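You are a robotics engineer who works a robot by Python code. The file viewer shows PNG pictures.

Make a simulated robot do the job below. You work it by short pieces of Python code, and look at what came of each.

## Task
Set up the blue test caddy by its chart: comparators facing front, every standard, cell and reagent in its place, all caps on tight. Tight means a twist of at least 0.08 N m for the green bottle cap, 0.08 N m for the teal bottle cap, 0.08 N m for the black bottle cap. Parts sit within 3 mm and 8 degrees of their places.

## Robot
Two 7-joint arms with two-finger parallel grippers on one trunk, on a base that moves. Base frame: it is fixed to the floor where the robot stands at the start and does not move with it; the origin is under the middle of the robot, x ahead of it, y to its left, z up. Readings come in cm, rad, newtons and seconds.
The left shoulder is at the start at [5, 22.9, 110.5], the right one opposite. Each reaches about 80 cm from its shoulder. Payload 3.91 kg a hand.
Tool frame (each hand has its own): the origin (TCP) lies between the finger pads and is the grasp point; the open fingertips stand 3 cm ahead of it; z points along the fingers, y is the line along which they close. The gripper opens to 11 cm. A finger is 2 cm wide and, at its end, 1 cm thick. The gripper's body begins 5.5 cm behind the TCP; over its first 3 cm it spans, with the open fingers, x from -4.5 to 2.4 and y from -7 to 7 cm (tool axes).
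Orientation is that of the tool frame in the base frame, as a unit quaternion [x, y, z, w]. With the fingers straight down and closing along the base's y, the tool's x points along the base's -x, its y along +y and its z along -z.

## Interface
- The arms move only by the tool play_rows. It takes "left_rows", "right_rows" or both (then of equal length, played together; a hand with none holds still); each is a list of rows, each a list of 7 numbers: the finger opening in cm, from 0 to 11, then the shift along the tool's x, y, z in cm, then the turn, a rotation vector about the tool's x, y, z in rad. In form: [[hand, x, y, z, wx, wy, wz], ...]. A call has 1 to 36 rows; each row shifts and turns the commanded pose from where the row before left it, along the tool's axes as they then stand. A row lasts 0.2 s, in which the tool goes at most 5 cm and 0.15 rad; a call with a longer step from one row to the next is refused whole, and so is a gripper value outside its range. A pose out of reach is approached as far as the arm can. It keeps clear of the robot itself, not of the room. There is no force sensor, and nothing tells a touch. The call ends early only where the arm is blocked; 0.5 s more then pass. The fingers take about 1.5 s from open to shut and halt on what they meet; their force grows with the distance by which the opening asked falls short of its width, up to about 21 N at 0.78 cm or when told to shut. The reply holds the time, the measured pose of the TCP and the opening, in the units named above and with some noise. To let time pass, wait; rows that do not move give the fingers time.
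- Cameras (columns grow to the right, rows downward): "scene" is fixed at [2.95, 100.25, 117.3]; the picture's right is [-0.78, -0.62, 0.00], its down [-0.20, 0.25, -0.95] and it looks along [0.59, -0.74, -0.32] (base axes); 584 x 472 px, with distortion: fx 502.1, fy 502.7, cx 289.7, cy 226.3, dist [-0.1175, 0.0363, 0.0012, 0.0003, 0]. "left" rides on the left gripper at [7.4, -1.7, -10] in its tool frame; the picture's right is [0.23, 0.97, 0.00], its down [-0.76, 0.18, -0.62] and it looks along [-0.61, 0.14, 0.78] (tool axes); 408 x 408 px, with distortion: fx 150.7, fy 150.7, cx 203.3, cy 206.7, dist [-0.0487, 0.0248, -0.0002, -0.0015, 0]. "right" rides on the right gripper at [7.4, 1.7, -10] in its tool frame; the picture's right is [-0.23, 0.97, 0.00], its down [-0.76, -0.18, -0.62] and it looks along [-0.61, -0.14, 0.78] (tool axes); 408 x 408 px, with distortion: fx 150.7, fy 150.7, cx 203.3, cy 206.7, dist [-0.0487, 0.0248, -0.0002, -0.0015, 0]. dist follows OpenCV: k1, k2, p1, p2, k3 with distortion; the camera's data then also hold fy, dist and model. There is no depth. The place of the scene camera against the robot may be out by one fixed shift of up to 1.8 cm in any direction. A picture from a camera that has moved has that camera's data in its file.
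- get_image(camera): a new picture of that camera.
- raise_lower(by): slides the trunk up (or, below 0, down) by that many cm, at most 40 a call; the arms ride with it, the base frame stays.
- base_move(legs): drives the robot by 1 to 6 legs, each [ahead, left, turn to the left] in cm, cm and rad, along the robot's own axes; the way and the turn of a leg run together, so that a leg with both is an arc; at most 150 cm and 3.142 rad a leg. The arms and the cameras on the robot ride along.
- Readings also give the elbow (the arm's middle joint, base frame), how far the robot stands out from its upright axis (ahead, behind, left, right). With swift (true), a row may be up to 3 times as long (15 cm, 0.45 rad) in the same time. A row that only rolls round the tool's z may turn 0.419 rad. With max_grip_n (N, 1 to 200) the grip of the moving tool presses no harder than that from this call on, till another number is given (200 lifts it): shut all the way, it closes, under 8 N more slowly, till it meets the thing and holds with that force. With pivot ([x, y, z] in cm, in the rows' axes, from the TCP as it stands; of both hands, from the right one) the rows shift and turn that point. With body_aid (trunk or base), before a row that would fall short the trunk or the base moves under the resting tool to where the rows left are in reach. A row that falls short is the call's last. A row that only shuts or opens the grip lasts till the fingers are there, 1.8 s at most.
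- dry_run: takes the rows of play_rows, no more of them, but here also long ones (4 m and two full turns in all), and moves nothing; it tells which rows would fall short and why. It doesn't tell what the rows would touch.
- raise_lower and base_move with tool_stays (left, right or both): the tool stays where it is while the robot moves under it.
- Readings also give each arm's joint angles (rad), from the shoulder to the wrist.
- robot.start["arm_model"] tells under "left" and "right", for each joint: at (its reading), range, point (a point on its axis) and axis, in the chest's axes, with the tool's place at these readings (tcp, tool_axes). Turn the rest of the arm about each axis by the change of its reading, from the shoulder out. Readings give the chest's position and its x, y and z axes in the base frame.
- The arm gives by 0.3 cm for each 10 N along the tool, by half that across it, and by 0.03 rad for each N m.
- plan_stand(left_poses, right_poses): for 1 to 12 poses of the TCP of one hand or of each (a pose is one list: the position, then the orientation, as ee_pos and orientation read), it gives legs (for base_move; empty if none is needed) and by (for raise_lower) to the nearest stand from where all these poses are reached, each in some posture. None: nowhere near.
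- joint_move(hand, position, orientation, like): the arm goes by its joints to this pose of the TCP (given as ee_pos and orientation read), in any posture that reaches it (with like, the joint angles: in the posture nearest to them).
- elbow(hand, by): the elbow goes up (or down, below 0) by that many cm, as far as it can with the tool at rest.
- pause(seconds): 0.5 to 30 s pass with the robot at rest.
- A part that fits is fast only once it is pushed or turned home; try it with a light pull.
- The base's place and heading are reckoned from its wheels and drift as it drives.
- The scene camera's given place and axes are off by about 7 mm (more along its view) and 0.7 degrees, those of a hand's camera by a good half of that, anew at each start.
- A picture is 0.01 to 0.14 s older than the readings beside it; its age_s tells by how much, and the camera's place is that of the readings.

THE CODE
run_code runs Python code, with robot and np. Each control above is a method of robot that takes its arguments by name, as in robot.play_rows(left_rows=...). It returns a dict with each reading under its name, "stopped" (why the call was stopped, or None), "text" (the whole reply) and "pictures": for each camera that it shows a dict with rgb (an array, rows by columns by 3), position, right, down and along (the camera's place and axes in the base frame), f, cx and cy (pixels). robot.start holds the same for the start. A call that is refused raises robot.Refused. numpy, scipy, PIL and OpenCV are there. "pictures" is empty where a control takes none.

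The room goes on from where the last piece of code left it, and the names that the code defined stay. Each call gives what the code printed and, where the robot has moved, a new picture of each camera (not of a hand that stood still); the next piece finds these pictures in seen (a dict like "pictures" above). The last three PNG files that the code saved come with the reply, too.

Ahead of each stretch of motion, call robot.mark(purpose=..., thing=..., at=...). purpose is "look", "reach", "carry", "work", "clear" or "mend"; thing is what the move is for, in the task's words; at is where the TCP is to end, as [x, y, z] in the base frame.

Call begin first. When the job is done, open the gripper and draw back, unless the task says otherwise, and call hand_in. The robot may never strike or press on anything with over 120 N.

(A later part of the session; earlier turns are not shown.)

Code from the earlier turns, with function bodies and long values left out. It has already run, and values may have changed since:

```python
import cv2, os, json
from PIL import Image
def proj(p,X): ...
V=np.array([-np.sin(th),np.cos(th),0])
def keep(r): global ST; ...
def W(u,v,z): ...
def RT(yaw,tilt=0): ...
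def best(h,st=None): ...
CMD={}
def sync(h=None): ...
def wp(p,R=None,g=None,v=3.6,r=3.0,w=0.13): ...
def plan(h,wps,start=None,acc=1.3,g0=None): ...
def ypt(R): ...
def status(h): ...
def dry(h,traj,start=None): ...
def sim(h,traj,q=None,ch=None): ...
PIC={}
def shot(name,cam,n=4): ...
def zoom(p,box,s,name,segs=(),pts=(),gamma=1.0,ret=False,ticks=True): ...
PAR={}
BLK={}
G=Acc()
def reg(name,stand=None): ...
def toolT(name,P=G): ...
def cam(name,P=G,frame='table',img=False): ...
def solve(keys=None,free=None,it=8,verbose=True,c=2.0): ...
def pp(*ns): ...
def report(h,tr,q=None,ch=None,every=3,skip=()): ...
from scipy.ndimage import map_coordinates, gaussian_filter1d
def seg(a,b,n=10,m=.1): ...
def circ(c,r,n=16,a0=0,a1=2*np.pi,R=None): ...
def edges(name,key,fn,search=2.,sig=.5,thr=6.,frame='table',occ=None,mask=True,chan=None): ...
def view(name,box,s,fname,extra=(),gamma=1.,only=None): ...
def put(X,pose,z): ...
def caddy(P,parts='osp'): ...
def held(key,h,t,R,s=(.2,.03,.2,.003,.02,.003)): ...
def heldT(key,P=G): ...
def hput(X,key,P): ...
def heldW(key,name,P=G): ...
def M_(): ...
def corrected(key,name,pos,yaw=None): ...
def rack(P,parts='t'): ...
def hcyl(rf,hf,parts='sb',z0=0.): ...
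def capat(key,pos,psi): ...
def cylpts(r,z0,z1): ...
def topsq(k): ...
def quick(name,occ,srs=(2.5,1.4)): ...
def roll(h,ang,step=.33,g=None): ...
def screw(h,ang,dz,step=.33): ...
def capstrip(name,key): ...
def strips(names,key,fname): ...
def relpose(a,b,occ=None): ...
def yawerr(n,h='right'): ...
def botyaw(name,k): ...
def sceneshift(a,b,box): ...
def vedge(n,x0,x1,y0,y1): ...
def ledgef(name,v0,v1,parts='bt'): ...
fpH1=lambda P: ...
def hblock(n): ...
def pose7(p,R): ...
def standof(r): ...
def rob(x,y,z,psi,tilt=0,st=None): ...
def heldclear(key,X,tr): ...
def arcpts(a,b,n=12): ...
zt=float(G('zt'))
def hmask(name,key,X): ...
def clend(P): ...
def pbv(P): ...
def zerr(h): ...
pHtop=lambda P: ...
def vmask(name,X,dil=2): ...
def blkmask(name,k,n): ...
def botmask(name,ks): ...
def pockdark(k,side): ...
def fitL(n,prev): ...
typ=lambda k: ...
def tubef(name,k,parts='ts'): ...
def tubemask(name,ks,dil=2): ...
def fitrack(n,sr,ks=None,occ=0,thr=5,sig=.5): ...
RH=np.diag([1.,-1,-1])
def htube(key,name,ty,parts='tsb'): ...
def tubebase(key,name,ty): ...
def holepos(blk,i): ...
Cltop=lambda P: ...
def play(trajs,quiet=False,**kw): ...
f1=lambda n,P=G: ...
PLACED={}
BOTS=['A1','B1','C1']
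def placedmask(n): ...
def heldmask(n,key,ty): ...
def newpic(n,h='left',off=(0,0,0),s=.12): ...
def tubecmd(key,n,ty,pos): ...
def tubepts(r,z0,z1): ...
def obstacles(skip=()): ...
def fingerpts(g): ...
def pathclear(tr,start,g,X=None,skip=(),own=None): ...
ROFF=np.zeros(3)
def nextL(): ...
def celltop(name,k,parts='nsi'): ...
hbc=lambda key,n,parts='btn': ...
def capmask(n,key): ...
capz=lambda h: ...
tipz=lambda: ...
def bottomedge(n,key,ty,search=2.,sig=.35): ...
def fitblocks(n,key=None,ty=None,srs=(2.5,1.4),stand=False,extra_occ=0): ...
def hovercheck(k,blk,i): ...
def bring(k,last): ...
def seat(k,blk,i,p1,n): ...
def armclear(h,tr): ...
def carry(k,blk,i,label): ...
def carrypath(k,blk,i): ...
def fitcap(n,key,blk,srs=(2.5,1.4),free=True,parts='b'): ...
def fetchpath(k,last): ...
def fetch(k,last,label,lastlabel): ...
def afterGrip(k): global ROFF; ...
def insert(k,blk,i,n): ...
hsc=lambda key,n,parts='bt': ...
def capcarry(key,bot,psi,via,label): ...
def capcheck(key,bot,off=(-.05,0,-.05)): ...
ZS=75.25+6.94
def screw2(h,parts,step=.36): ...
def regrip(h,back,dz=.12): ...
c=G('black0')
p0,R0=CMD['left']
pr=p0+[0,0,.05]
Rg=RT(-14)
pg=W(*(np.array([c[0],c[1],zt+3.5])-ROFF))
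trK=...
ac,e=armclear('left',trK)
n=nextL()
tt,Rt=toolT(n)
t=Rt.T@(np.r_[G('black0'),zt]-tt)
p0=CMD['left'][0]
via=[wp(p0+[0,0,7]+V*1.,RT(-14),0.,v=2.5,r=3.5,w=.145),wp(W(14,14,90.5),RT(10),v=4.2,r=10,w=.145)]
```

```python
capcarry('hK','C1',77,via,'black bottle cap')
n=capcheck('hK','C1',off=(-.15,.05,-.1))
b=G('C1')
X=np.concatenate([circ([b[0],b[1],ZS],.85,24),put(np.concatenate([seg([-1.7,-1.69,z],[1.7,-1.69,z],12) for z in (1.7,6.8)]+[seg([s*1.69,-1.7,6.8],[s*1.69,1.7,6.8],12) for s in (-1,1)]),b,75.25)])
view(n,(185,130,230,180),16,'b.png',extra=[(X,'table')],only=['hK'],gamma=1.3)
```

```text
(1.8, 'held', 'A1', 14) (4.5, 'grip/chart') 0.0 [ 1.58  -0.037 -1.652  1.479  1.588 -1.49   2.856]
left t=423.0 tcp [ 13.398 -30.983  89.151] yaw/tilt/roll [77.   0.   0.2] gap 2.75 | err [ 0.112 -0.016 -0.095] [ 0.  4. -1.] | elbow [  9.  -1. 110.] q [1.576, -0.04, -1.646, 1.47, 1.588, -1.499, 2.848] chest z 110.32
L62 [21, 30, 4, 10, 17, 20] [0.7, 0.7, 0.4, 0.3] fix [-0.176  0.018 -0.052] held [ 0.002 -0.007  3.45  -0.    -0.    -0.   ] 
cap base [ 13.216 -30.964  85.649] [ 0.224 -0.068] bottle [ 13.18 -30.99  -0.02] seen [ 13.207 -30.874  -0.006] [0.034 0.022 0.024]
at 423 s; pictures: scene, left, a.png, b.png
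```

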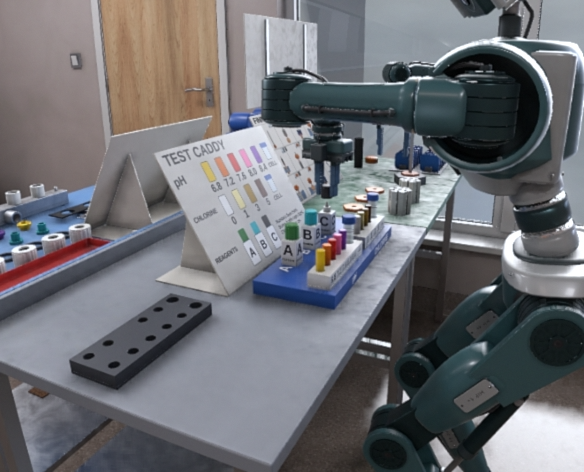

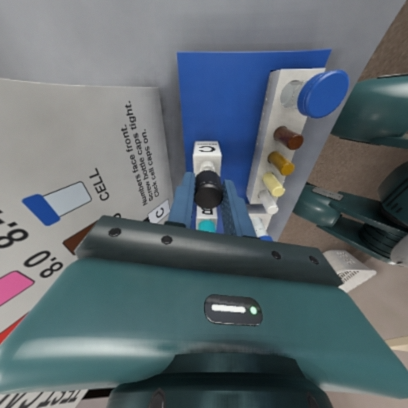

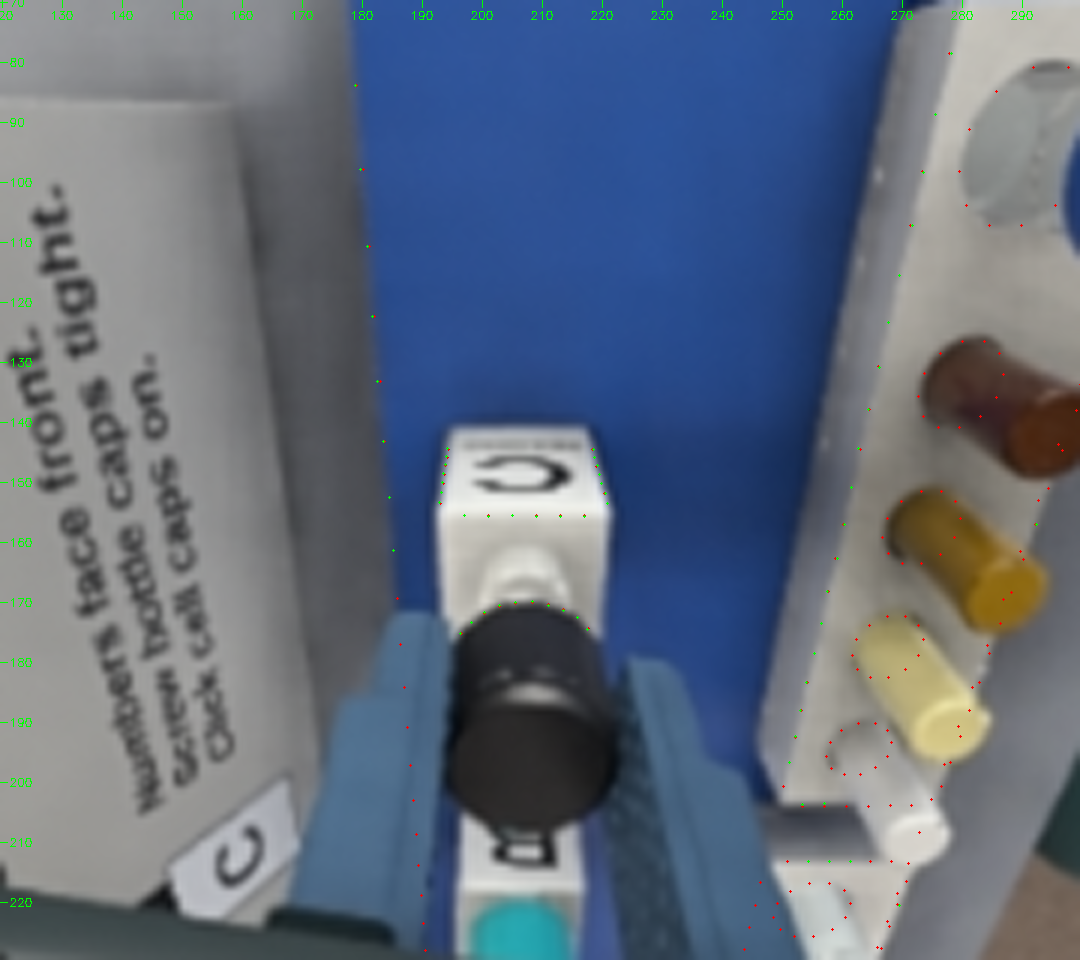

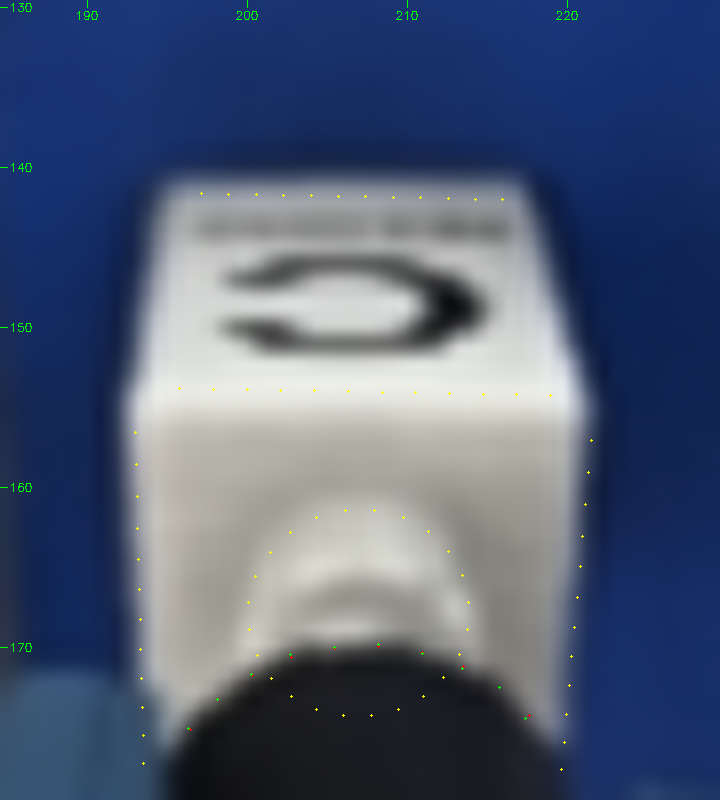

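```python
tg=np.array([13.2,-31.02,ZS+.67]);RS=CMD['left'][1]
p1,_=corrected('hK',n,tg);z0=best('left')[0][2]-heldW('hK',n)[0][2]
play({'left':plan('left',[wp(p1+[0,0,2.],RS,0.,v=.8,r=.3),wp(p1-[0,0,.15],RS,v=.7)])+[(p1-[0,0,.15],RS,0.)]*1});h0=capz('left')-ZS;print('cap bottom above shoulder',h0)
if .5<h0<.82:
    robot.mark(purpose='work',thing='black bottle cap',at=[float(x) for x in p1-[0,0,.67]])
    play({'left':screw2('left',[(2.8,.15),(2.9,.14)])});print('cap bottom above shoulder',capz('left')-ZS)
m=nextL();newpic(m,off=(-.1,0,-.1));view(m,(160,130,260,230),8,'a.png',extra=[(hsc('hK',m)(G),'tool')])
```

```text
left t=424.3 tcp [ 13.406 -31.103  86.495] yaw/tilt/roll [77.   0.1  0.1] gap 2.75 | err [ 0.136 -0.08   0.188] [1. 2. 0.] | elbow [  9.  -2. 109.] q [1.543, -0.051, -1.695, 1.454, 1.559, -1.449, 2.848] chest z 110.3
cap bottom above shoulder 0.8030041967266612
left t=428.6 tcp [ 13.31  -31.07   86.205] yaw/tilt/roll [110.4  -0.    0. ] gap 2.75 | err [ 0.04  -0.048  0.188] [-0.  0. -1.] | elbow [ 10.  -1. 109.] q [1.552, -0.051, -1.712, 1.457, 1.569, -1.429, -2.852] chest z 110.25
cap bottom above shoulder 0.5130673816225908
at 429 s; pictures: scene, left, a.png
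```

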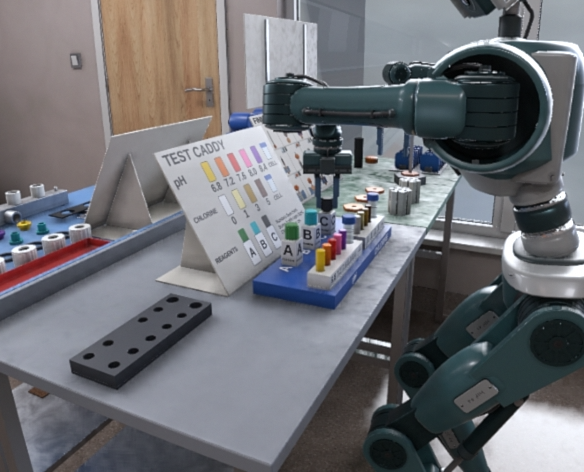

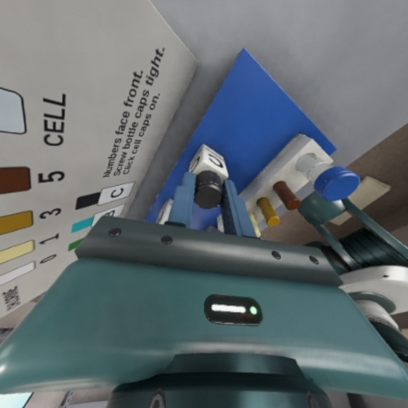

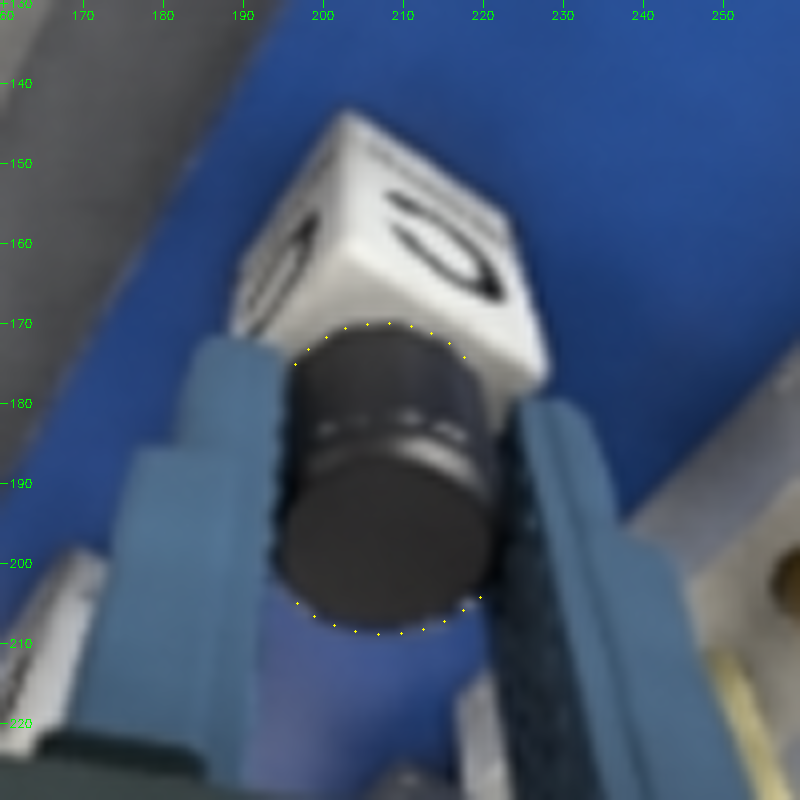

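```python
play({'left':regrip('left',np.radians(315),dz=.16)},max_grip_n=14);print('fingers at',capz('left')-ZS)
play({'left':screw2('left',[(2.7,.25),(2.8,.15)])});print('cap bottom above shoulder',capz('left')-ZS)
m=nextL();newpic(m,off=(-.1,0,-.1));view(m,(160,130,260,230),8,'a.png',extra=[(hsc('hK',m)(G),'tool')])
```

```text
left t=433.8 tcp [ 13.259 -31.087  86.177] yaw/tilt/roll [65.5  0.1  0. ] gap 2.68 | err [-0.011 -0.065 -0.   ] [1. 0. 1.] | elbow [  9.  -2. 109.] q [1.539, -0.051, -1.703, 1.457, 1.555, -1.438, 2.649] chest z 110.4
fingers at 0.48515628249231213
left t=437.8 tcp [ 13.277 -31.094  85.802] yaw/tilt/roll [110.4  -0.1  -0.3] gap 2.68 | err [ 0.007 -0.072  0.024] [ 2. -4.  2.] | elbow [  9.  -1. 109.] q [1.543, -0.052, -1.723, 1.456, 1.557, -1.419, -2.848] chest z 110.59
cap bottom above shoulder 0.10961232962451106
at 438 s; pictures: scene, left, a.png
```

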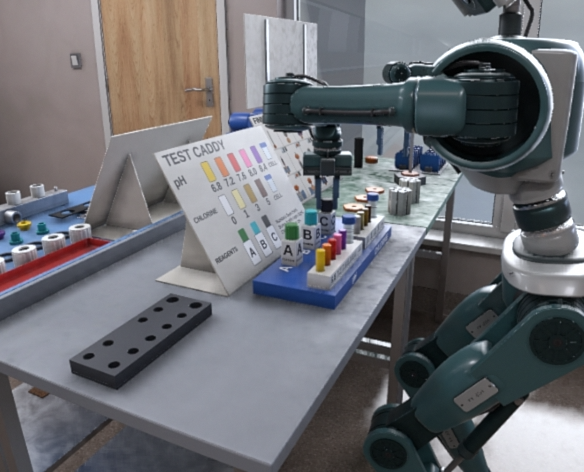

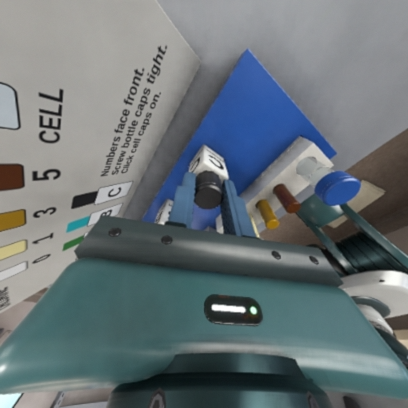

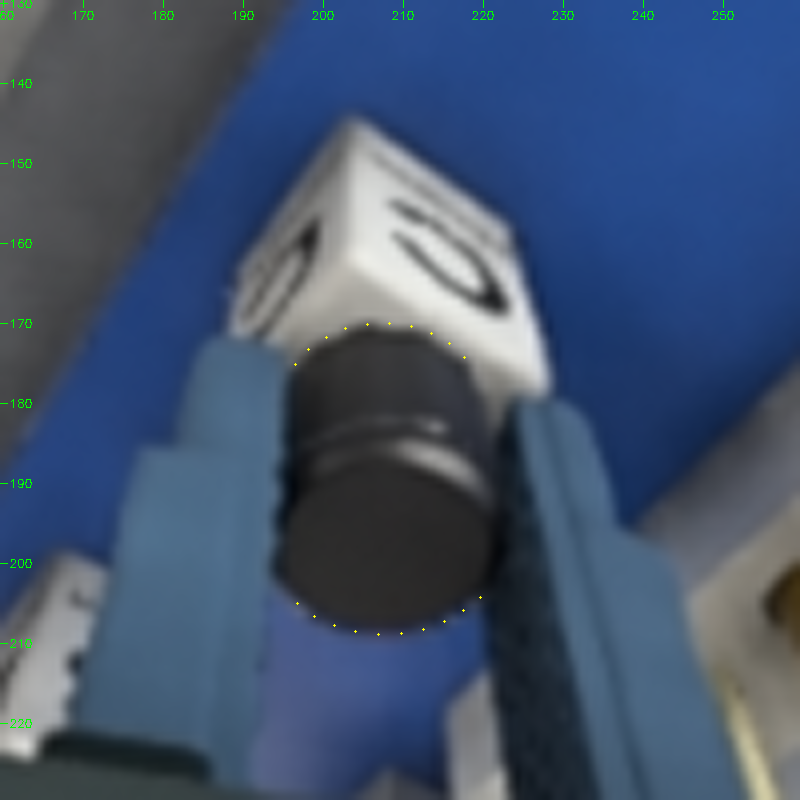

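```python
play({'left':regrip('left',np.radians(330),dz=.12)},max_grip_n=14);print('fingers at',capz('left')-ZS)
ma=nextL();newpic(ma,off=(-.1,0,-.1))
play({'left':screw2('left',[(2.6,.17)],step=.3)});print('cap bottom above shoulder',capz('left')-ZS,ST['left_finger_gap'])
mb=nextL();newpic(mb,off=(-.1,0,-.1))
play({'left':roll('left',np.radians(15),step=.15)});print(ST['left_finger_gap'])
mc=nextL();newpic(mc,off=(-.1,0,-.1))
Image.fromarray(np.hstack([zoom(PIC[k],(175,135,245,220),8,None,gamma=.6) for k in (ma,mb,mc)])).save('a.png')
```

```text
left t=442.8 tcp [ 13.305 -31.085  85.757] yaw/tilt/roll [80.6  0.   0. ] gap 2.65 | err [ 0.034 -0.063 -0.141] [0. 0. 6.] | elbow [  9.  -1. 109.] q [1.539, -0.049, -1.71, 1.457, 1.555, -1.431, 2.913] chest z 110.26
fingers at 0.06462579802362711
left t=445.2 tcp [ 13.288 -31.19   85.683] yaw/tilt/roll [-68.4   0.1  -0. ] gap 2.73 | err [ 0.017 -0.167 -0.044] [-2. -1.  6.] | elbow [  9.  -2. 109.] q [1.543, -0.051, -1.721, 1.456, 1.56, -1.417, 0.314] chest z 110.34
cap bottom above shoulder -0.008926846817558953 2.73
left t=446.3 tcp [ 13.277 -31.078  85.636] yaw/tilt/roll [-83.4   0.2   0. ] gap 2.74 | err [ 0.006 -0.055 -0.091] [-4. -2.  5.] | elbow [  9.  -2. 109.] q [1.536, -0.047, -1.716, 1.459, 1.553, -1.422, 0.051] chest z 110.36
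2.74
at 446 s; pictures: scene, left, a.png
```

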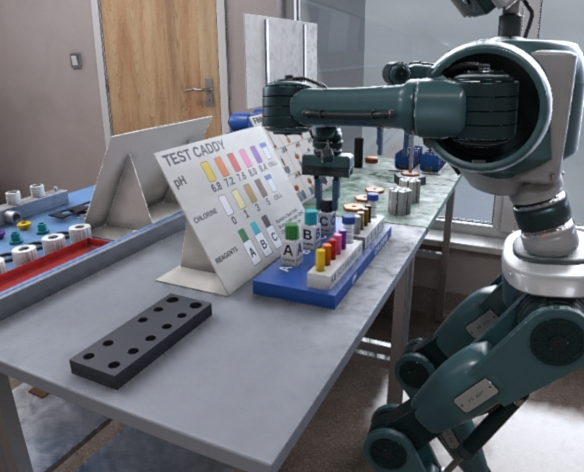

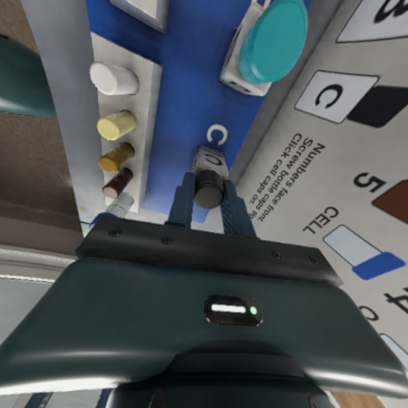

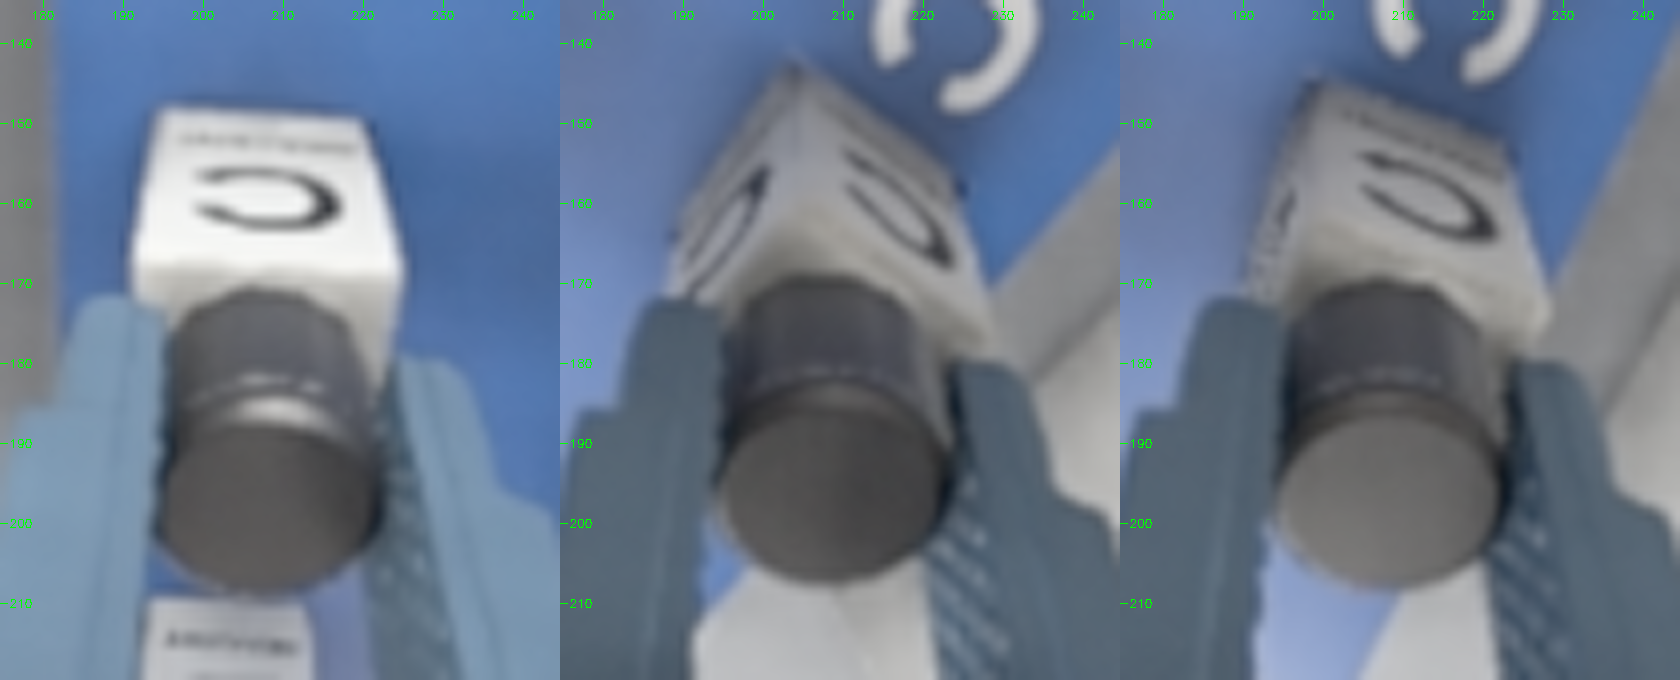

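```python
def rimphase(n,key):
    held('tmpc','left',G(key)[:3],RH,s=(.2,.05,.05,.001,.001,.001))
    for sr in (2.5,1.3):
        edges(n,'tmpc',hsc('tmpc',n,'b'),sr,frame='tool',mask=False,thr=3);solve([n+':tmpc'],free=['tmpc'],it=3,verbose=False)
    BLK.pop(n+':tmpc');t,R=heldT('tmpc');c=cam(n,G,'tool');e=R.T@(c['position']-t);a0=np.arctan2(e[1],e[0])
    a=a0+np.radians(np.arange(-50,50.1,1.));r=np.arange(1.1,1.7,.01);A,Rr=np.meshgrid(a,r)
    q=proj(c,hput(np.stack([Rr*np.cos(A),Rr*np.sin(A),0*A],-1).reshape(-1,3),'tmpc',G)).reshape(A.shape+(2,))
    im=map_coordinates(PIC[n]['f32'][...,0],[q[...,1],q[...,0]],order=3)
    lo=im[:6].mean(0);hi=im[-8:].mean(0);re=r[0]+.01*np.clip(1-(im-lo)/(hi-lo),0,1).sum(0)
    x=a-a0;M=np.c_[np.ones_like(a),x,x*x,x**3,np.cos(12*a),np.sin(12*a)];k=np.linalg.lstsq(M,re,rcond=None)[0]
    ph=np.degrees(np.arctan2(k[5],k[4]))/12;yaw=ypt(best('left',PIC[n]['st'])[1])[0]
    print(n,'amp',round(np.hypot(k[4],k[5]),3),'corner phase in the hand',round(ph%30,1),'hand yaw',round(yaw,1),'corner phase on the table',round((ph+yaw)%30,1))
for k in (ma,mb,mc): rimphase(k,'hK')
for k in ('L58','L59','L60'): rimphase(k,'hT')
```

```text
L65 amp 0.027 corner phase in the hand 23.9 hand yaw 80.6 corner phase on the table 14.5
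L66 amp 0.012 corner phase in the hand 29.8 hand yaw -68.4 corner phase on the table 21.5
L67 amp 0.014 corner phase in the hand 14.7 hand yaw -83.4 corner phase on the table 21.3
L58 amp 0.022 corner phase in the hand 26.8 hand yaw 81.5 corner phase on the table 18.2
L59 amp 0.008 corner phase in the hand 1.9 hand yaw -52.8 corner phase on the table 9.1
L60 amp 0.014 corner phase in the hand 19.6 hand yaw -68.1 corner phase on the table 11.4
at 446 s; pictures: none, as the robot has not moved
```

```python
p0,R0=CMD['left'];pr=p0+[0,0,.03];pe=W(-3,-20,96.5)
tr=plan('left',[wp(pr+[0,0,6],R0,4.2,v=2.4,r=2.5),wp(pe,RT(-8),10.,v=3.,w=.145)],start=(pr,R0),g0=4.2)
report('left',tr);print(dry('left',[(pr,R0,4.2)]+tr))
ac,e=armclear('left',tr);assert e<.02
robot.mark(purpose='clear',thing='black bottle cap',at=[float(x) for x in pe])
play({'left':[(pr,R0,0.),(pr,R0,4.2)]+tr+[tr[-1]]*2})
n=nextL();shot(n,'left',8);reg(n);PAR['n_'+n]['s'][:3]=.2;shot('S23','scene',8);reg('S23','stand0')
zoom(PIC[n],(0,60,408,280),4,'a.png',ticks=False)
zoom(PIC['S23'],(190,130,420,330),6,'b.png',ticks=False)
```

```text
2 [ 13.1 -30.9  90.5] [ 1.616 -0.033 -1.646  1.491  1.622 -1.498  0.07 ] 0.0 (10.6, 'grip/chart') [  9.  -1. 112.]
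  5 [  8.4 -27.8  93.2] [ 1.675  0.077 -1.612  1.757  1.667 -1.519  0.603] 0.0 (15.3, 'grip/chart') [  9.   2. 114.]
  8 [  3.2 -24.2  94.7] [ 1.726  0.173 -1.588  2.016  1.713 -1.514  1.189] 0.0 (21.0, 'grip/chart') [  9.   5. 115.]
  11 [ -1.8 -20.8  96.1] [ 1.788  0.244 -1.554  2.236  1.78  -1.495  1.744] 0.0 (25.5, 'elbow/chart') [  8.   7. 117.]
  13 [ -3.  -20.   96.5] [ 1.807  0.258 -1.544  2.286  1.801 -1.487  1.878] 0.0 (26.0, 'elbow/chart') [  8.   8. 118.]
  min clearance (8.5, 'grip/chart') max err 0.0
left hand would fall short: row 14, 15 (row 14: the arm would meet the robot's body; short by 0.6 cm and 0.035 rad; the last pose is in reach with the trunk moved by -5.0 cm; with body_aid the robot looks for a place from which the rows are in reach)
left t=450.0 tcp [ -2.202 -20.638  96.236] yaw/tilt/roll [-11.6   0.   -0.3] gap 9.97 | err [ 0.798 -0.638 -0.264] [ -4.  -1. -63.] | elbow [  8.   7. 117.] q [1.803, 0.246, -1.56, 2.248, 1.789, -1.478, 1.787] chest z 110.41
["left hand out of reach, approached as far as the arm can: row 15 (row 15: the arm would meet the robot's body; short by 0.7 cm and 0.035 rad)"]
Traceback (most recent call last):
  File "code176", line 7, in <module>
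    play({'left':[(pr,R0,0.),(pr,R0,4.2)]+tr+[tr[-1]]*2})
    ~~~~^^^^^^^^^^^^^^^^^^^^^^^^^^^^^^^^^^^^^^^^^^^^^^^^^
  File "code126", line 6, in play
    print([l for l in r['text'].split('\n') if 'out of reach' in l]);raise RuntimeError('short')
                                                                     ^^^^^^^^^^^^^^^^^^^^^^^^^^^
RuntimeError: short
at 450 s; pictures: scene, left
```

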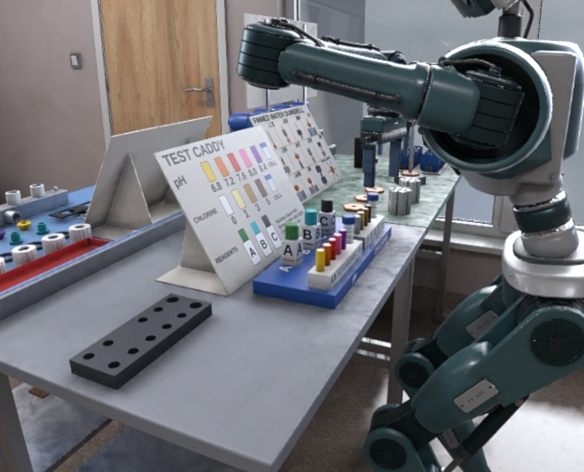

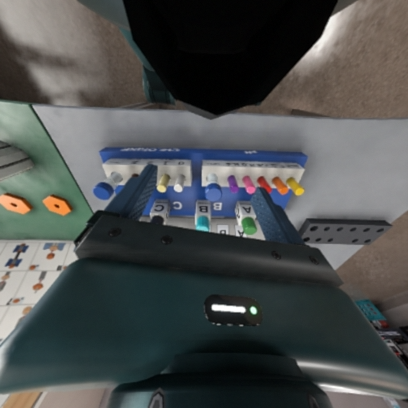

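```python
sync('left');print(ST['stopped'])
n=nextL();shot(n,'left',10);reg(n);PAR['n_'+n]['s'][:3]=.2;shot('S23','scene',10);reg('S23','stand0')
im=zoom(PIC[n],(80,135,330,245),6,None,ticks=False);Image.fromarray(im[::-1,::-1]).save('a.png')
zoom(PIC['S23'],(190,130,420,330),6,'b.png',ticks=False)
```

```text
None
at 450 s; pictures: a.png, b.png
```

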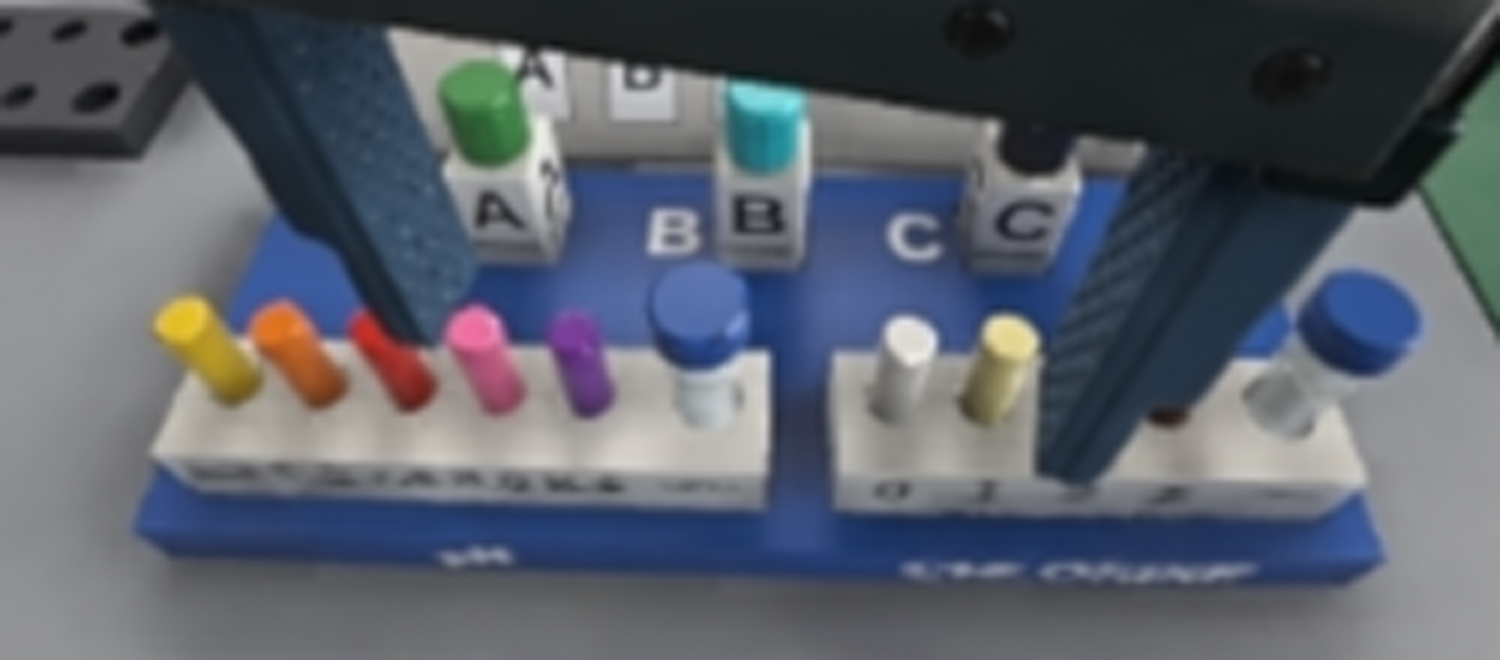

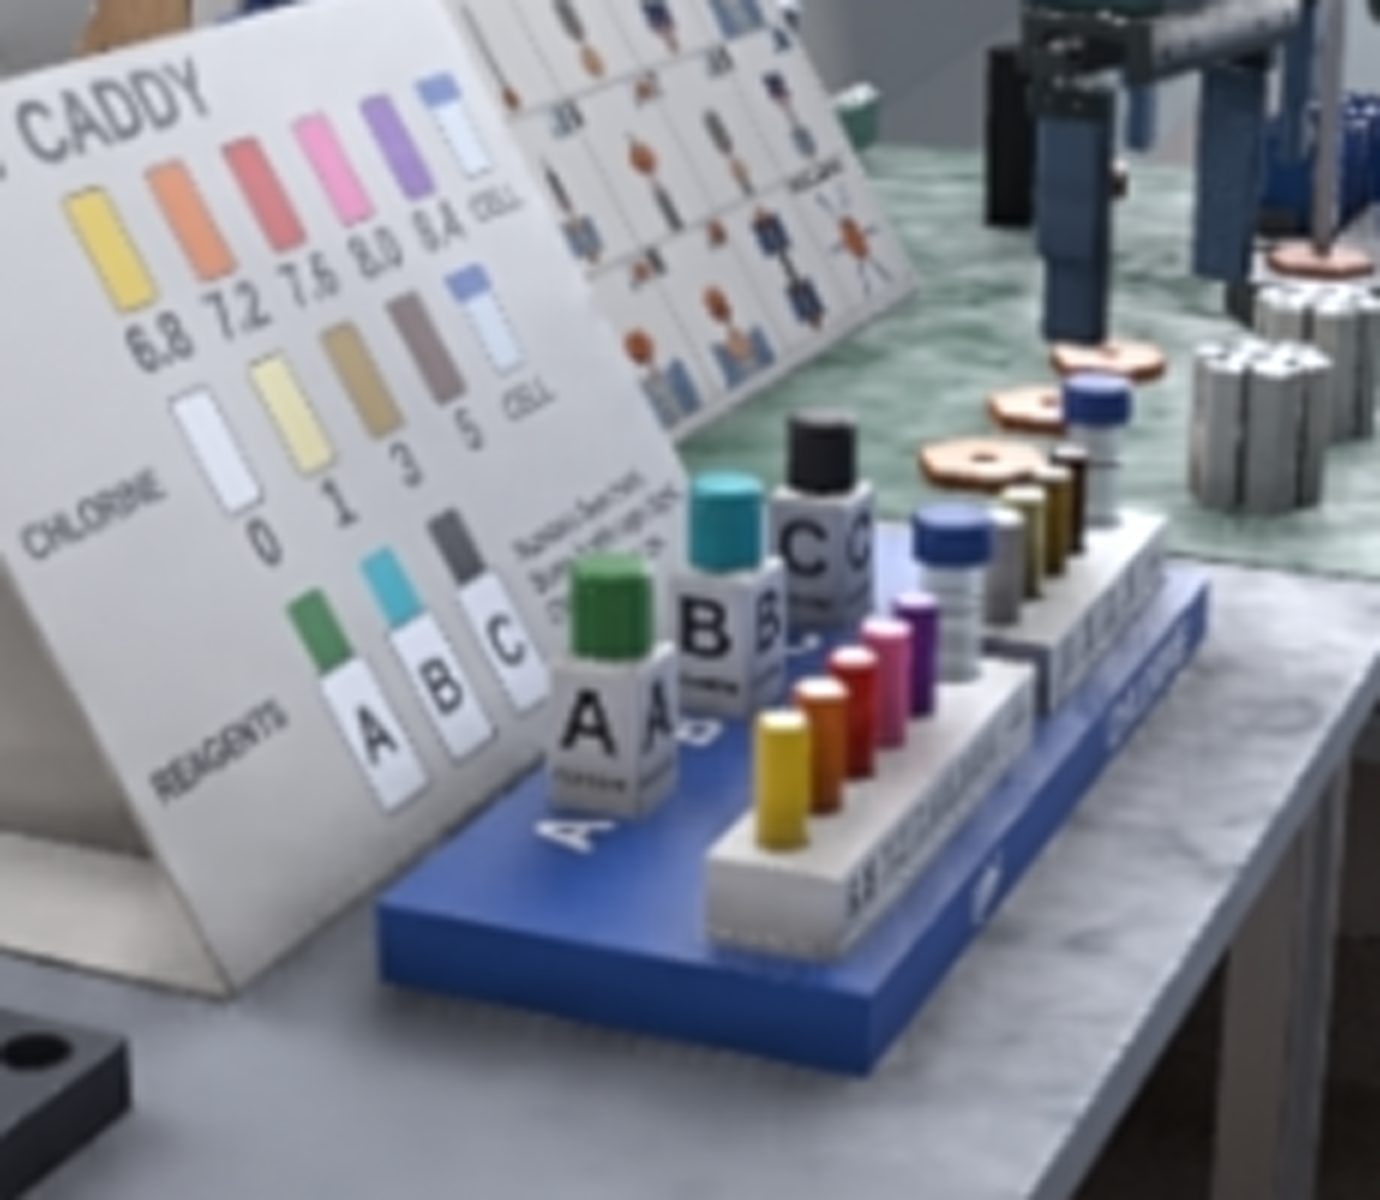

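```python
for sr in (3,1.5):
    o=placedmask(n)|botmask(n,BOTS)
    edges(n,'cad',lambda P:caddy(P,'o'),sr,occ=o|blkmask(n,'pH2',5)|blkmask(n,'Cl2',4),thr=5);edges(n,'Cl',Cltop,sr,occ=o);edges(n,'pH',pHtop,sr,occ=o);edges(n,'rack',rack,sr,thr=5)
    solve([k for k in BLK if k.startswith(n+':')],free=['n_'+n],it=4,verbose=False)
X=[]
for k,(blk,i,ty) in PLACED.items():
    H=holepos(blk,i);X.append(circ(H+[0,0,(5.8 if ty=='cell' else 3.97)],1.41 if ty=='cell' else .77,14))
for k,j in zip(BOTS,(1,2,3)):
    pk=G('pock');X.append(circ([pk[0],pk[j],ZS+2.75],1.36,14));X.append(put(np.concatenate([seg([-1.69,-1.69,z],[-1.69,1.69,z],7) for z in (1.7,6.85)]),[pk[0],pk[j],0],75.25))
X=np.concatenate(X)
a=view(n,(85,150,315,240),7,None,extra=[(X,'table')],only=['zz'])[::-1,::-1]
# the scene camera sits about 2 px off my model here, so line it up on the caddy first
b=view('S23',(270,185,400,290),11,None,extra=[(X,'table'),(caddy(G,'o'),'table')],only=['zz'])
Image.fromarray(np.ascontiguousarray(a)).save('a.png');Image.fromarray(b).save('b.png')
for nm,box in (('caddy',(250,280,345,315)),('rack',(68,362,130,392)),('chart',(150,120,260,260))):
    A=PIC['S0']['f32'][box[1]:box[3],box[0]:box[2]].mean(2).astype(np.float32);B=PIC['S23']['f32'][box[1]:box[3],box[0]:box[2]].mean(2).astype(np.float32)
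    try:
        _,Wm=cv2.findTransformECC(A,B,np.eye(2,3,dtype=np.float32),cv2.MOTION_TRANSLATION);print(nm,'shift px',Wm[:,2])
    except Exception as e: print(nm,'n/a')
print('bottle yaws',botyaw(n,'A1'),botyaw('L60','B1'),botyaw('L67','C1'))
status('left');status('right')
```

```text
caddy shift px [ 0.067 -0.907]
rack shift px [-0.095  0.582]
chart shift px [-0.192 -0.081]
bottle yaws [ 13.04 -11.14   1.37   2.24] [ 12.98 -20.92  -1.51   1.26] [ 13.04 -30.97  -1.2    1.4 ]
left t=450.0 tcp [ -2.202 -20.638  96.236] yaw/tilt/roll [-11.6   0.   -0.3] gap 9.97 | err [0. 0. 0.] [0. 0. 0.] | elbow [  8.   7. 117.] q [1.803, 0.246, -1.56, 2.248, 1.789, -1.478, 1.787] chest z 110.41
right t=450.0 tcp [  4.892 -59.977  94.075] yaw/tilt/roll [89.8  0.  -0.1] gap 5.98 | err [-0.108  0.023  0.075] [ 1. -2. -4.] | elbow [-21. -75. 111.] q [1.381, 1.632, -1.288, 2.217, 1.635, -1.637, -0.974] chest z 110.41
at 450 s; pictures: a.png, b.png
```

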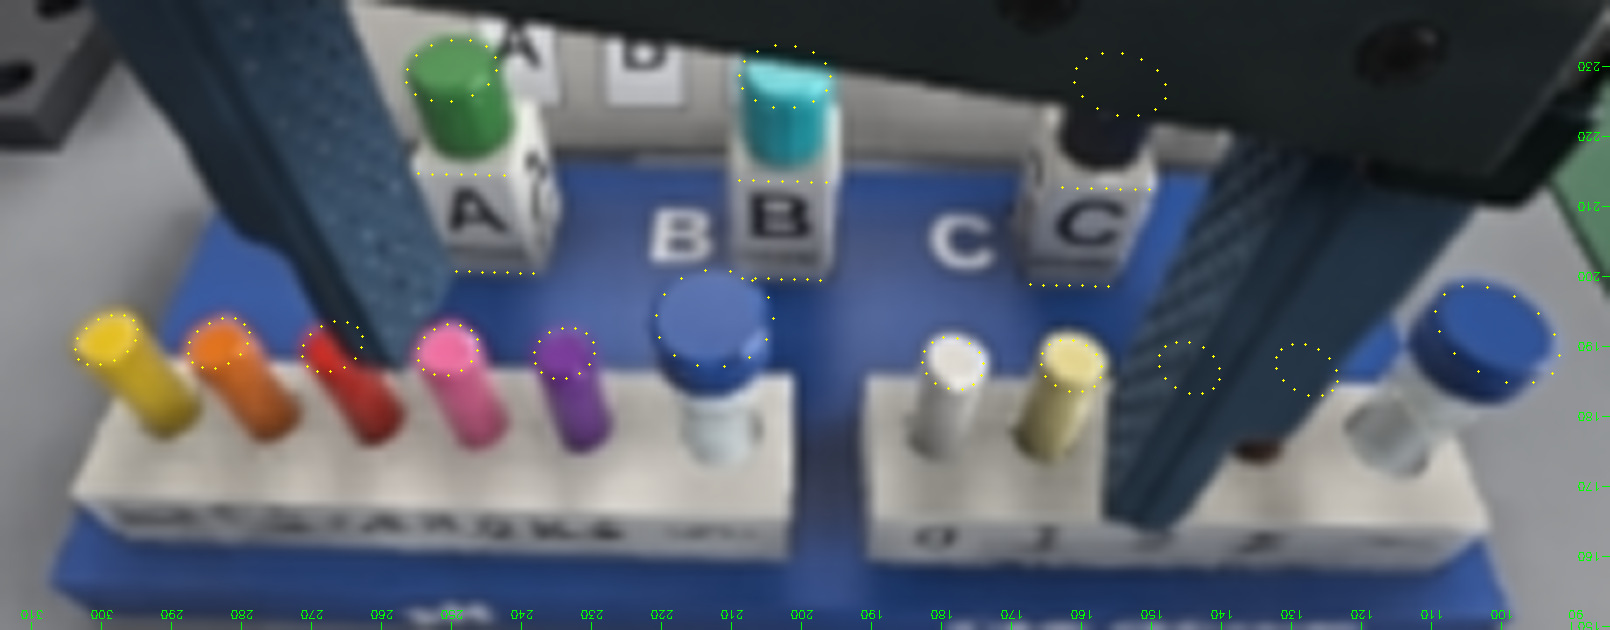

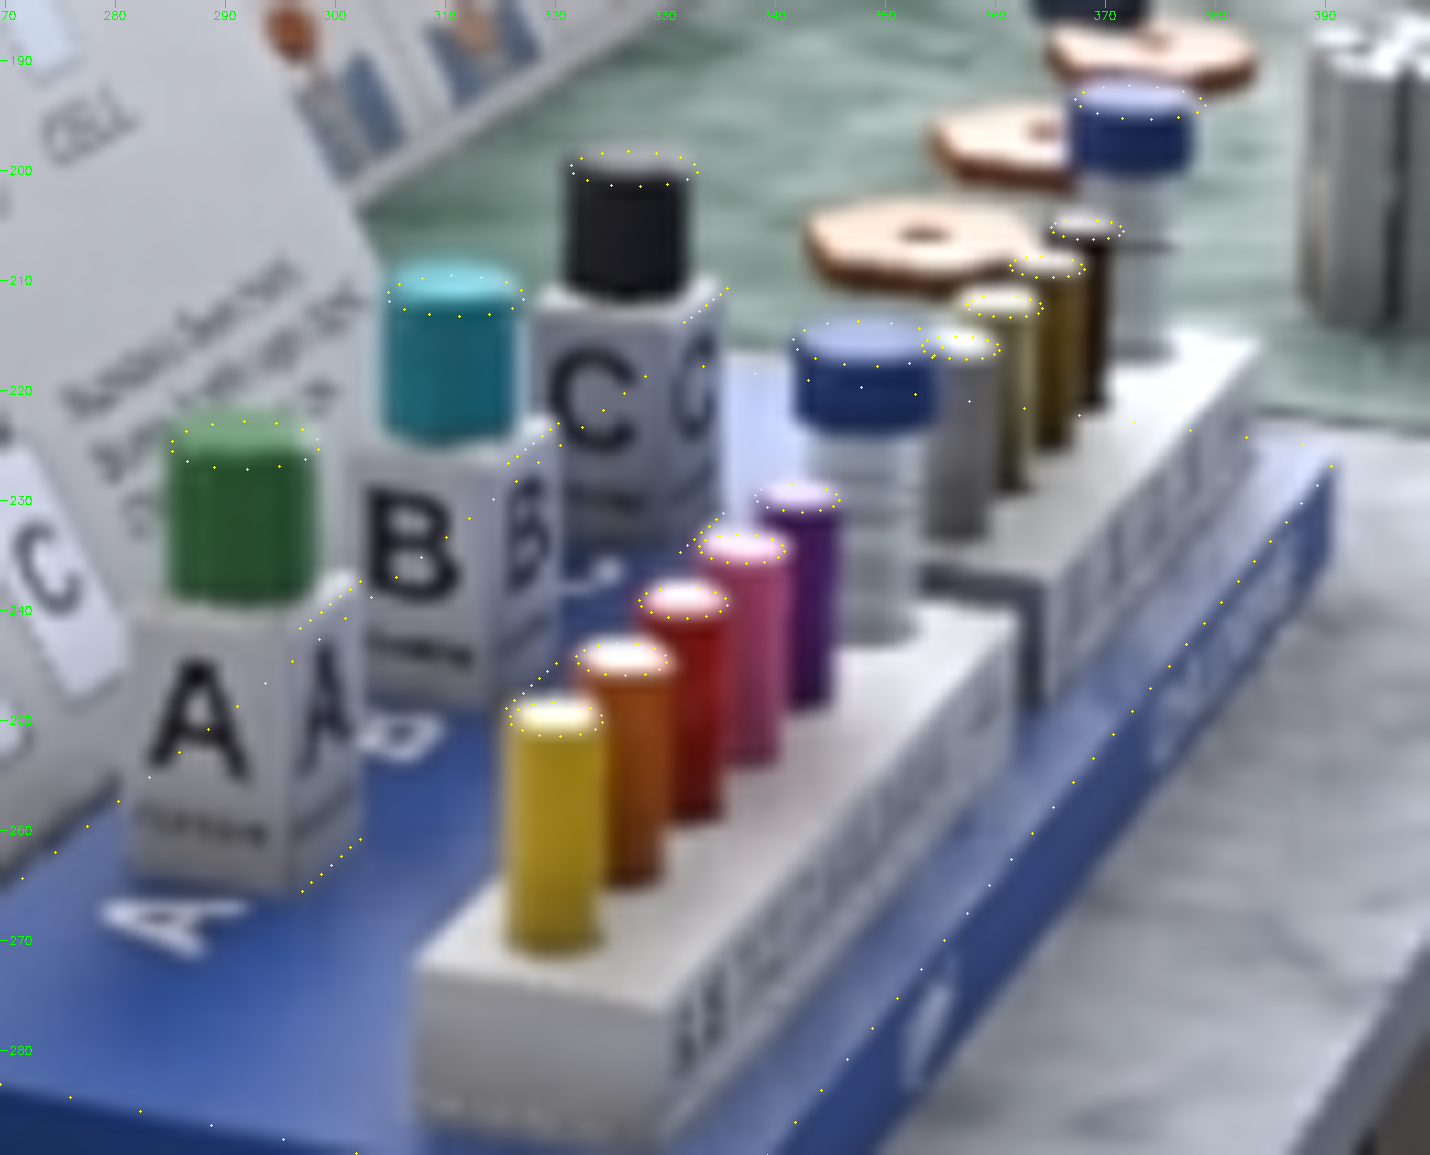

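Request:
hand_in()

```text
Handed in.
```

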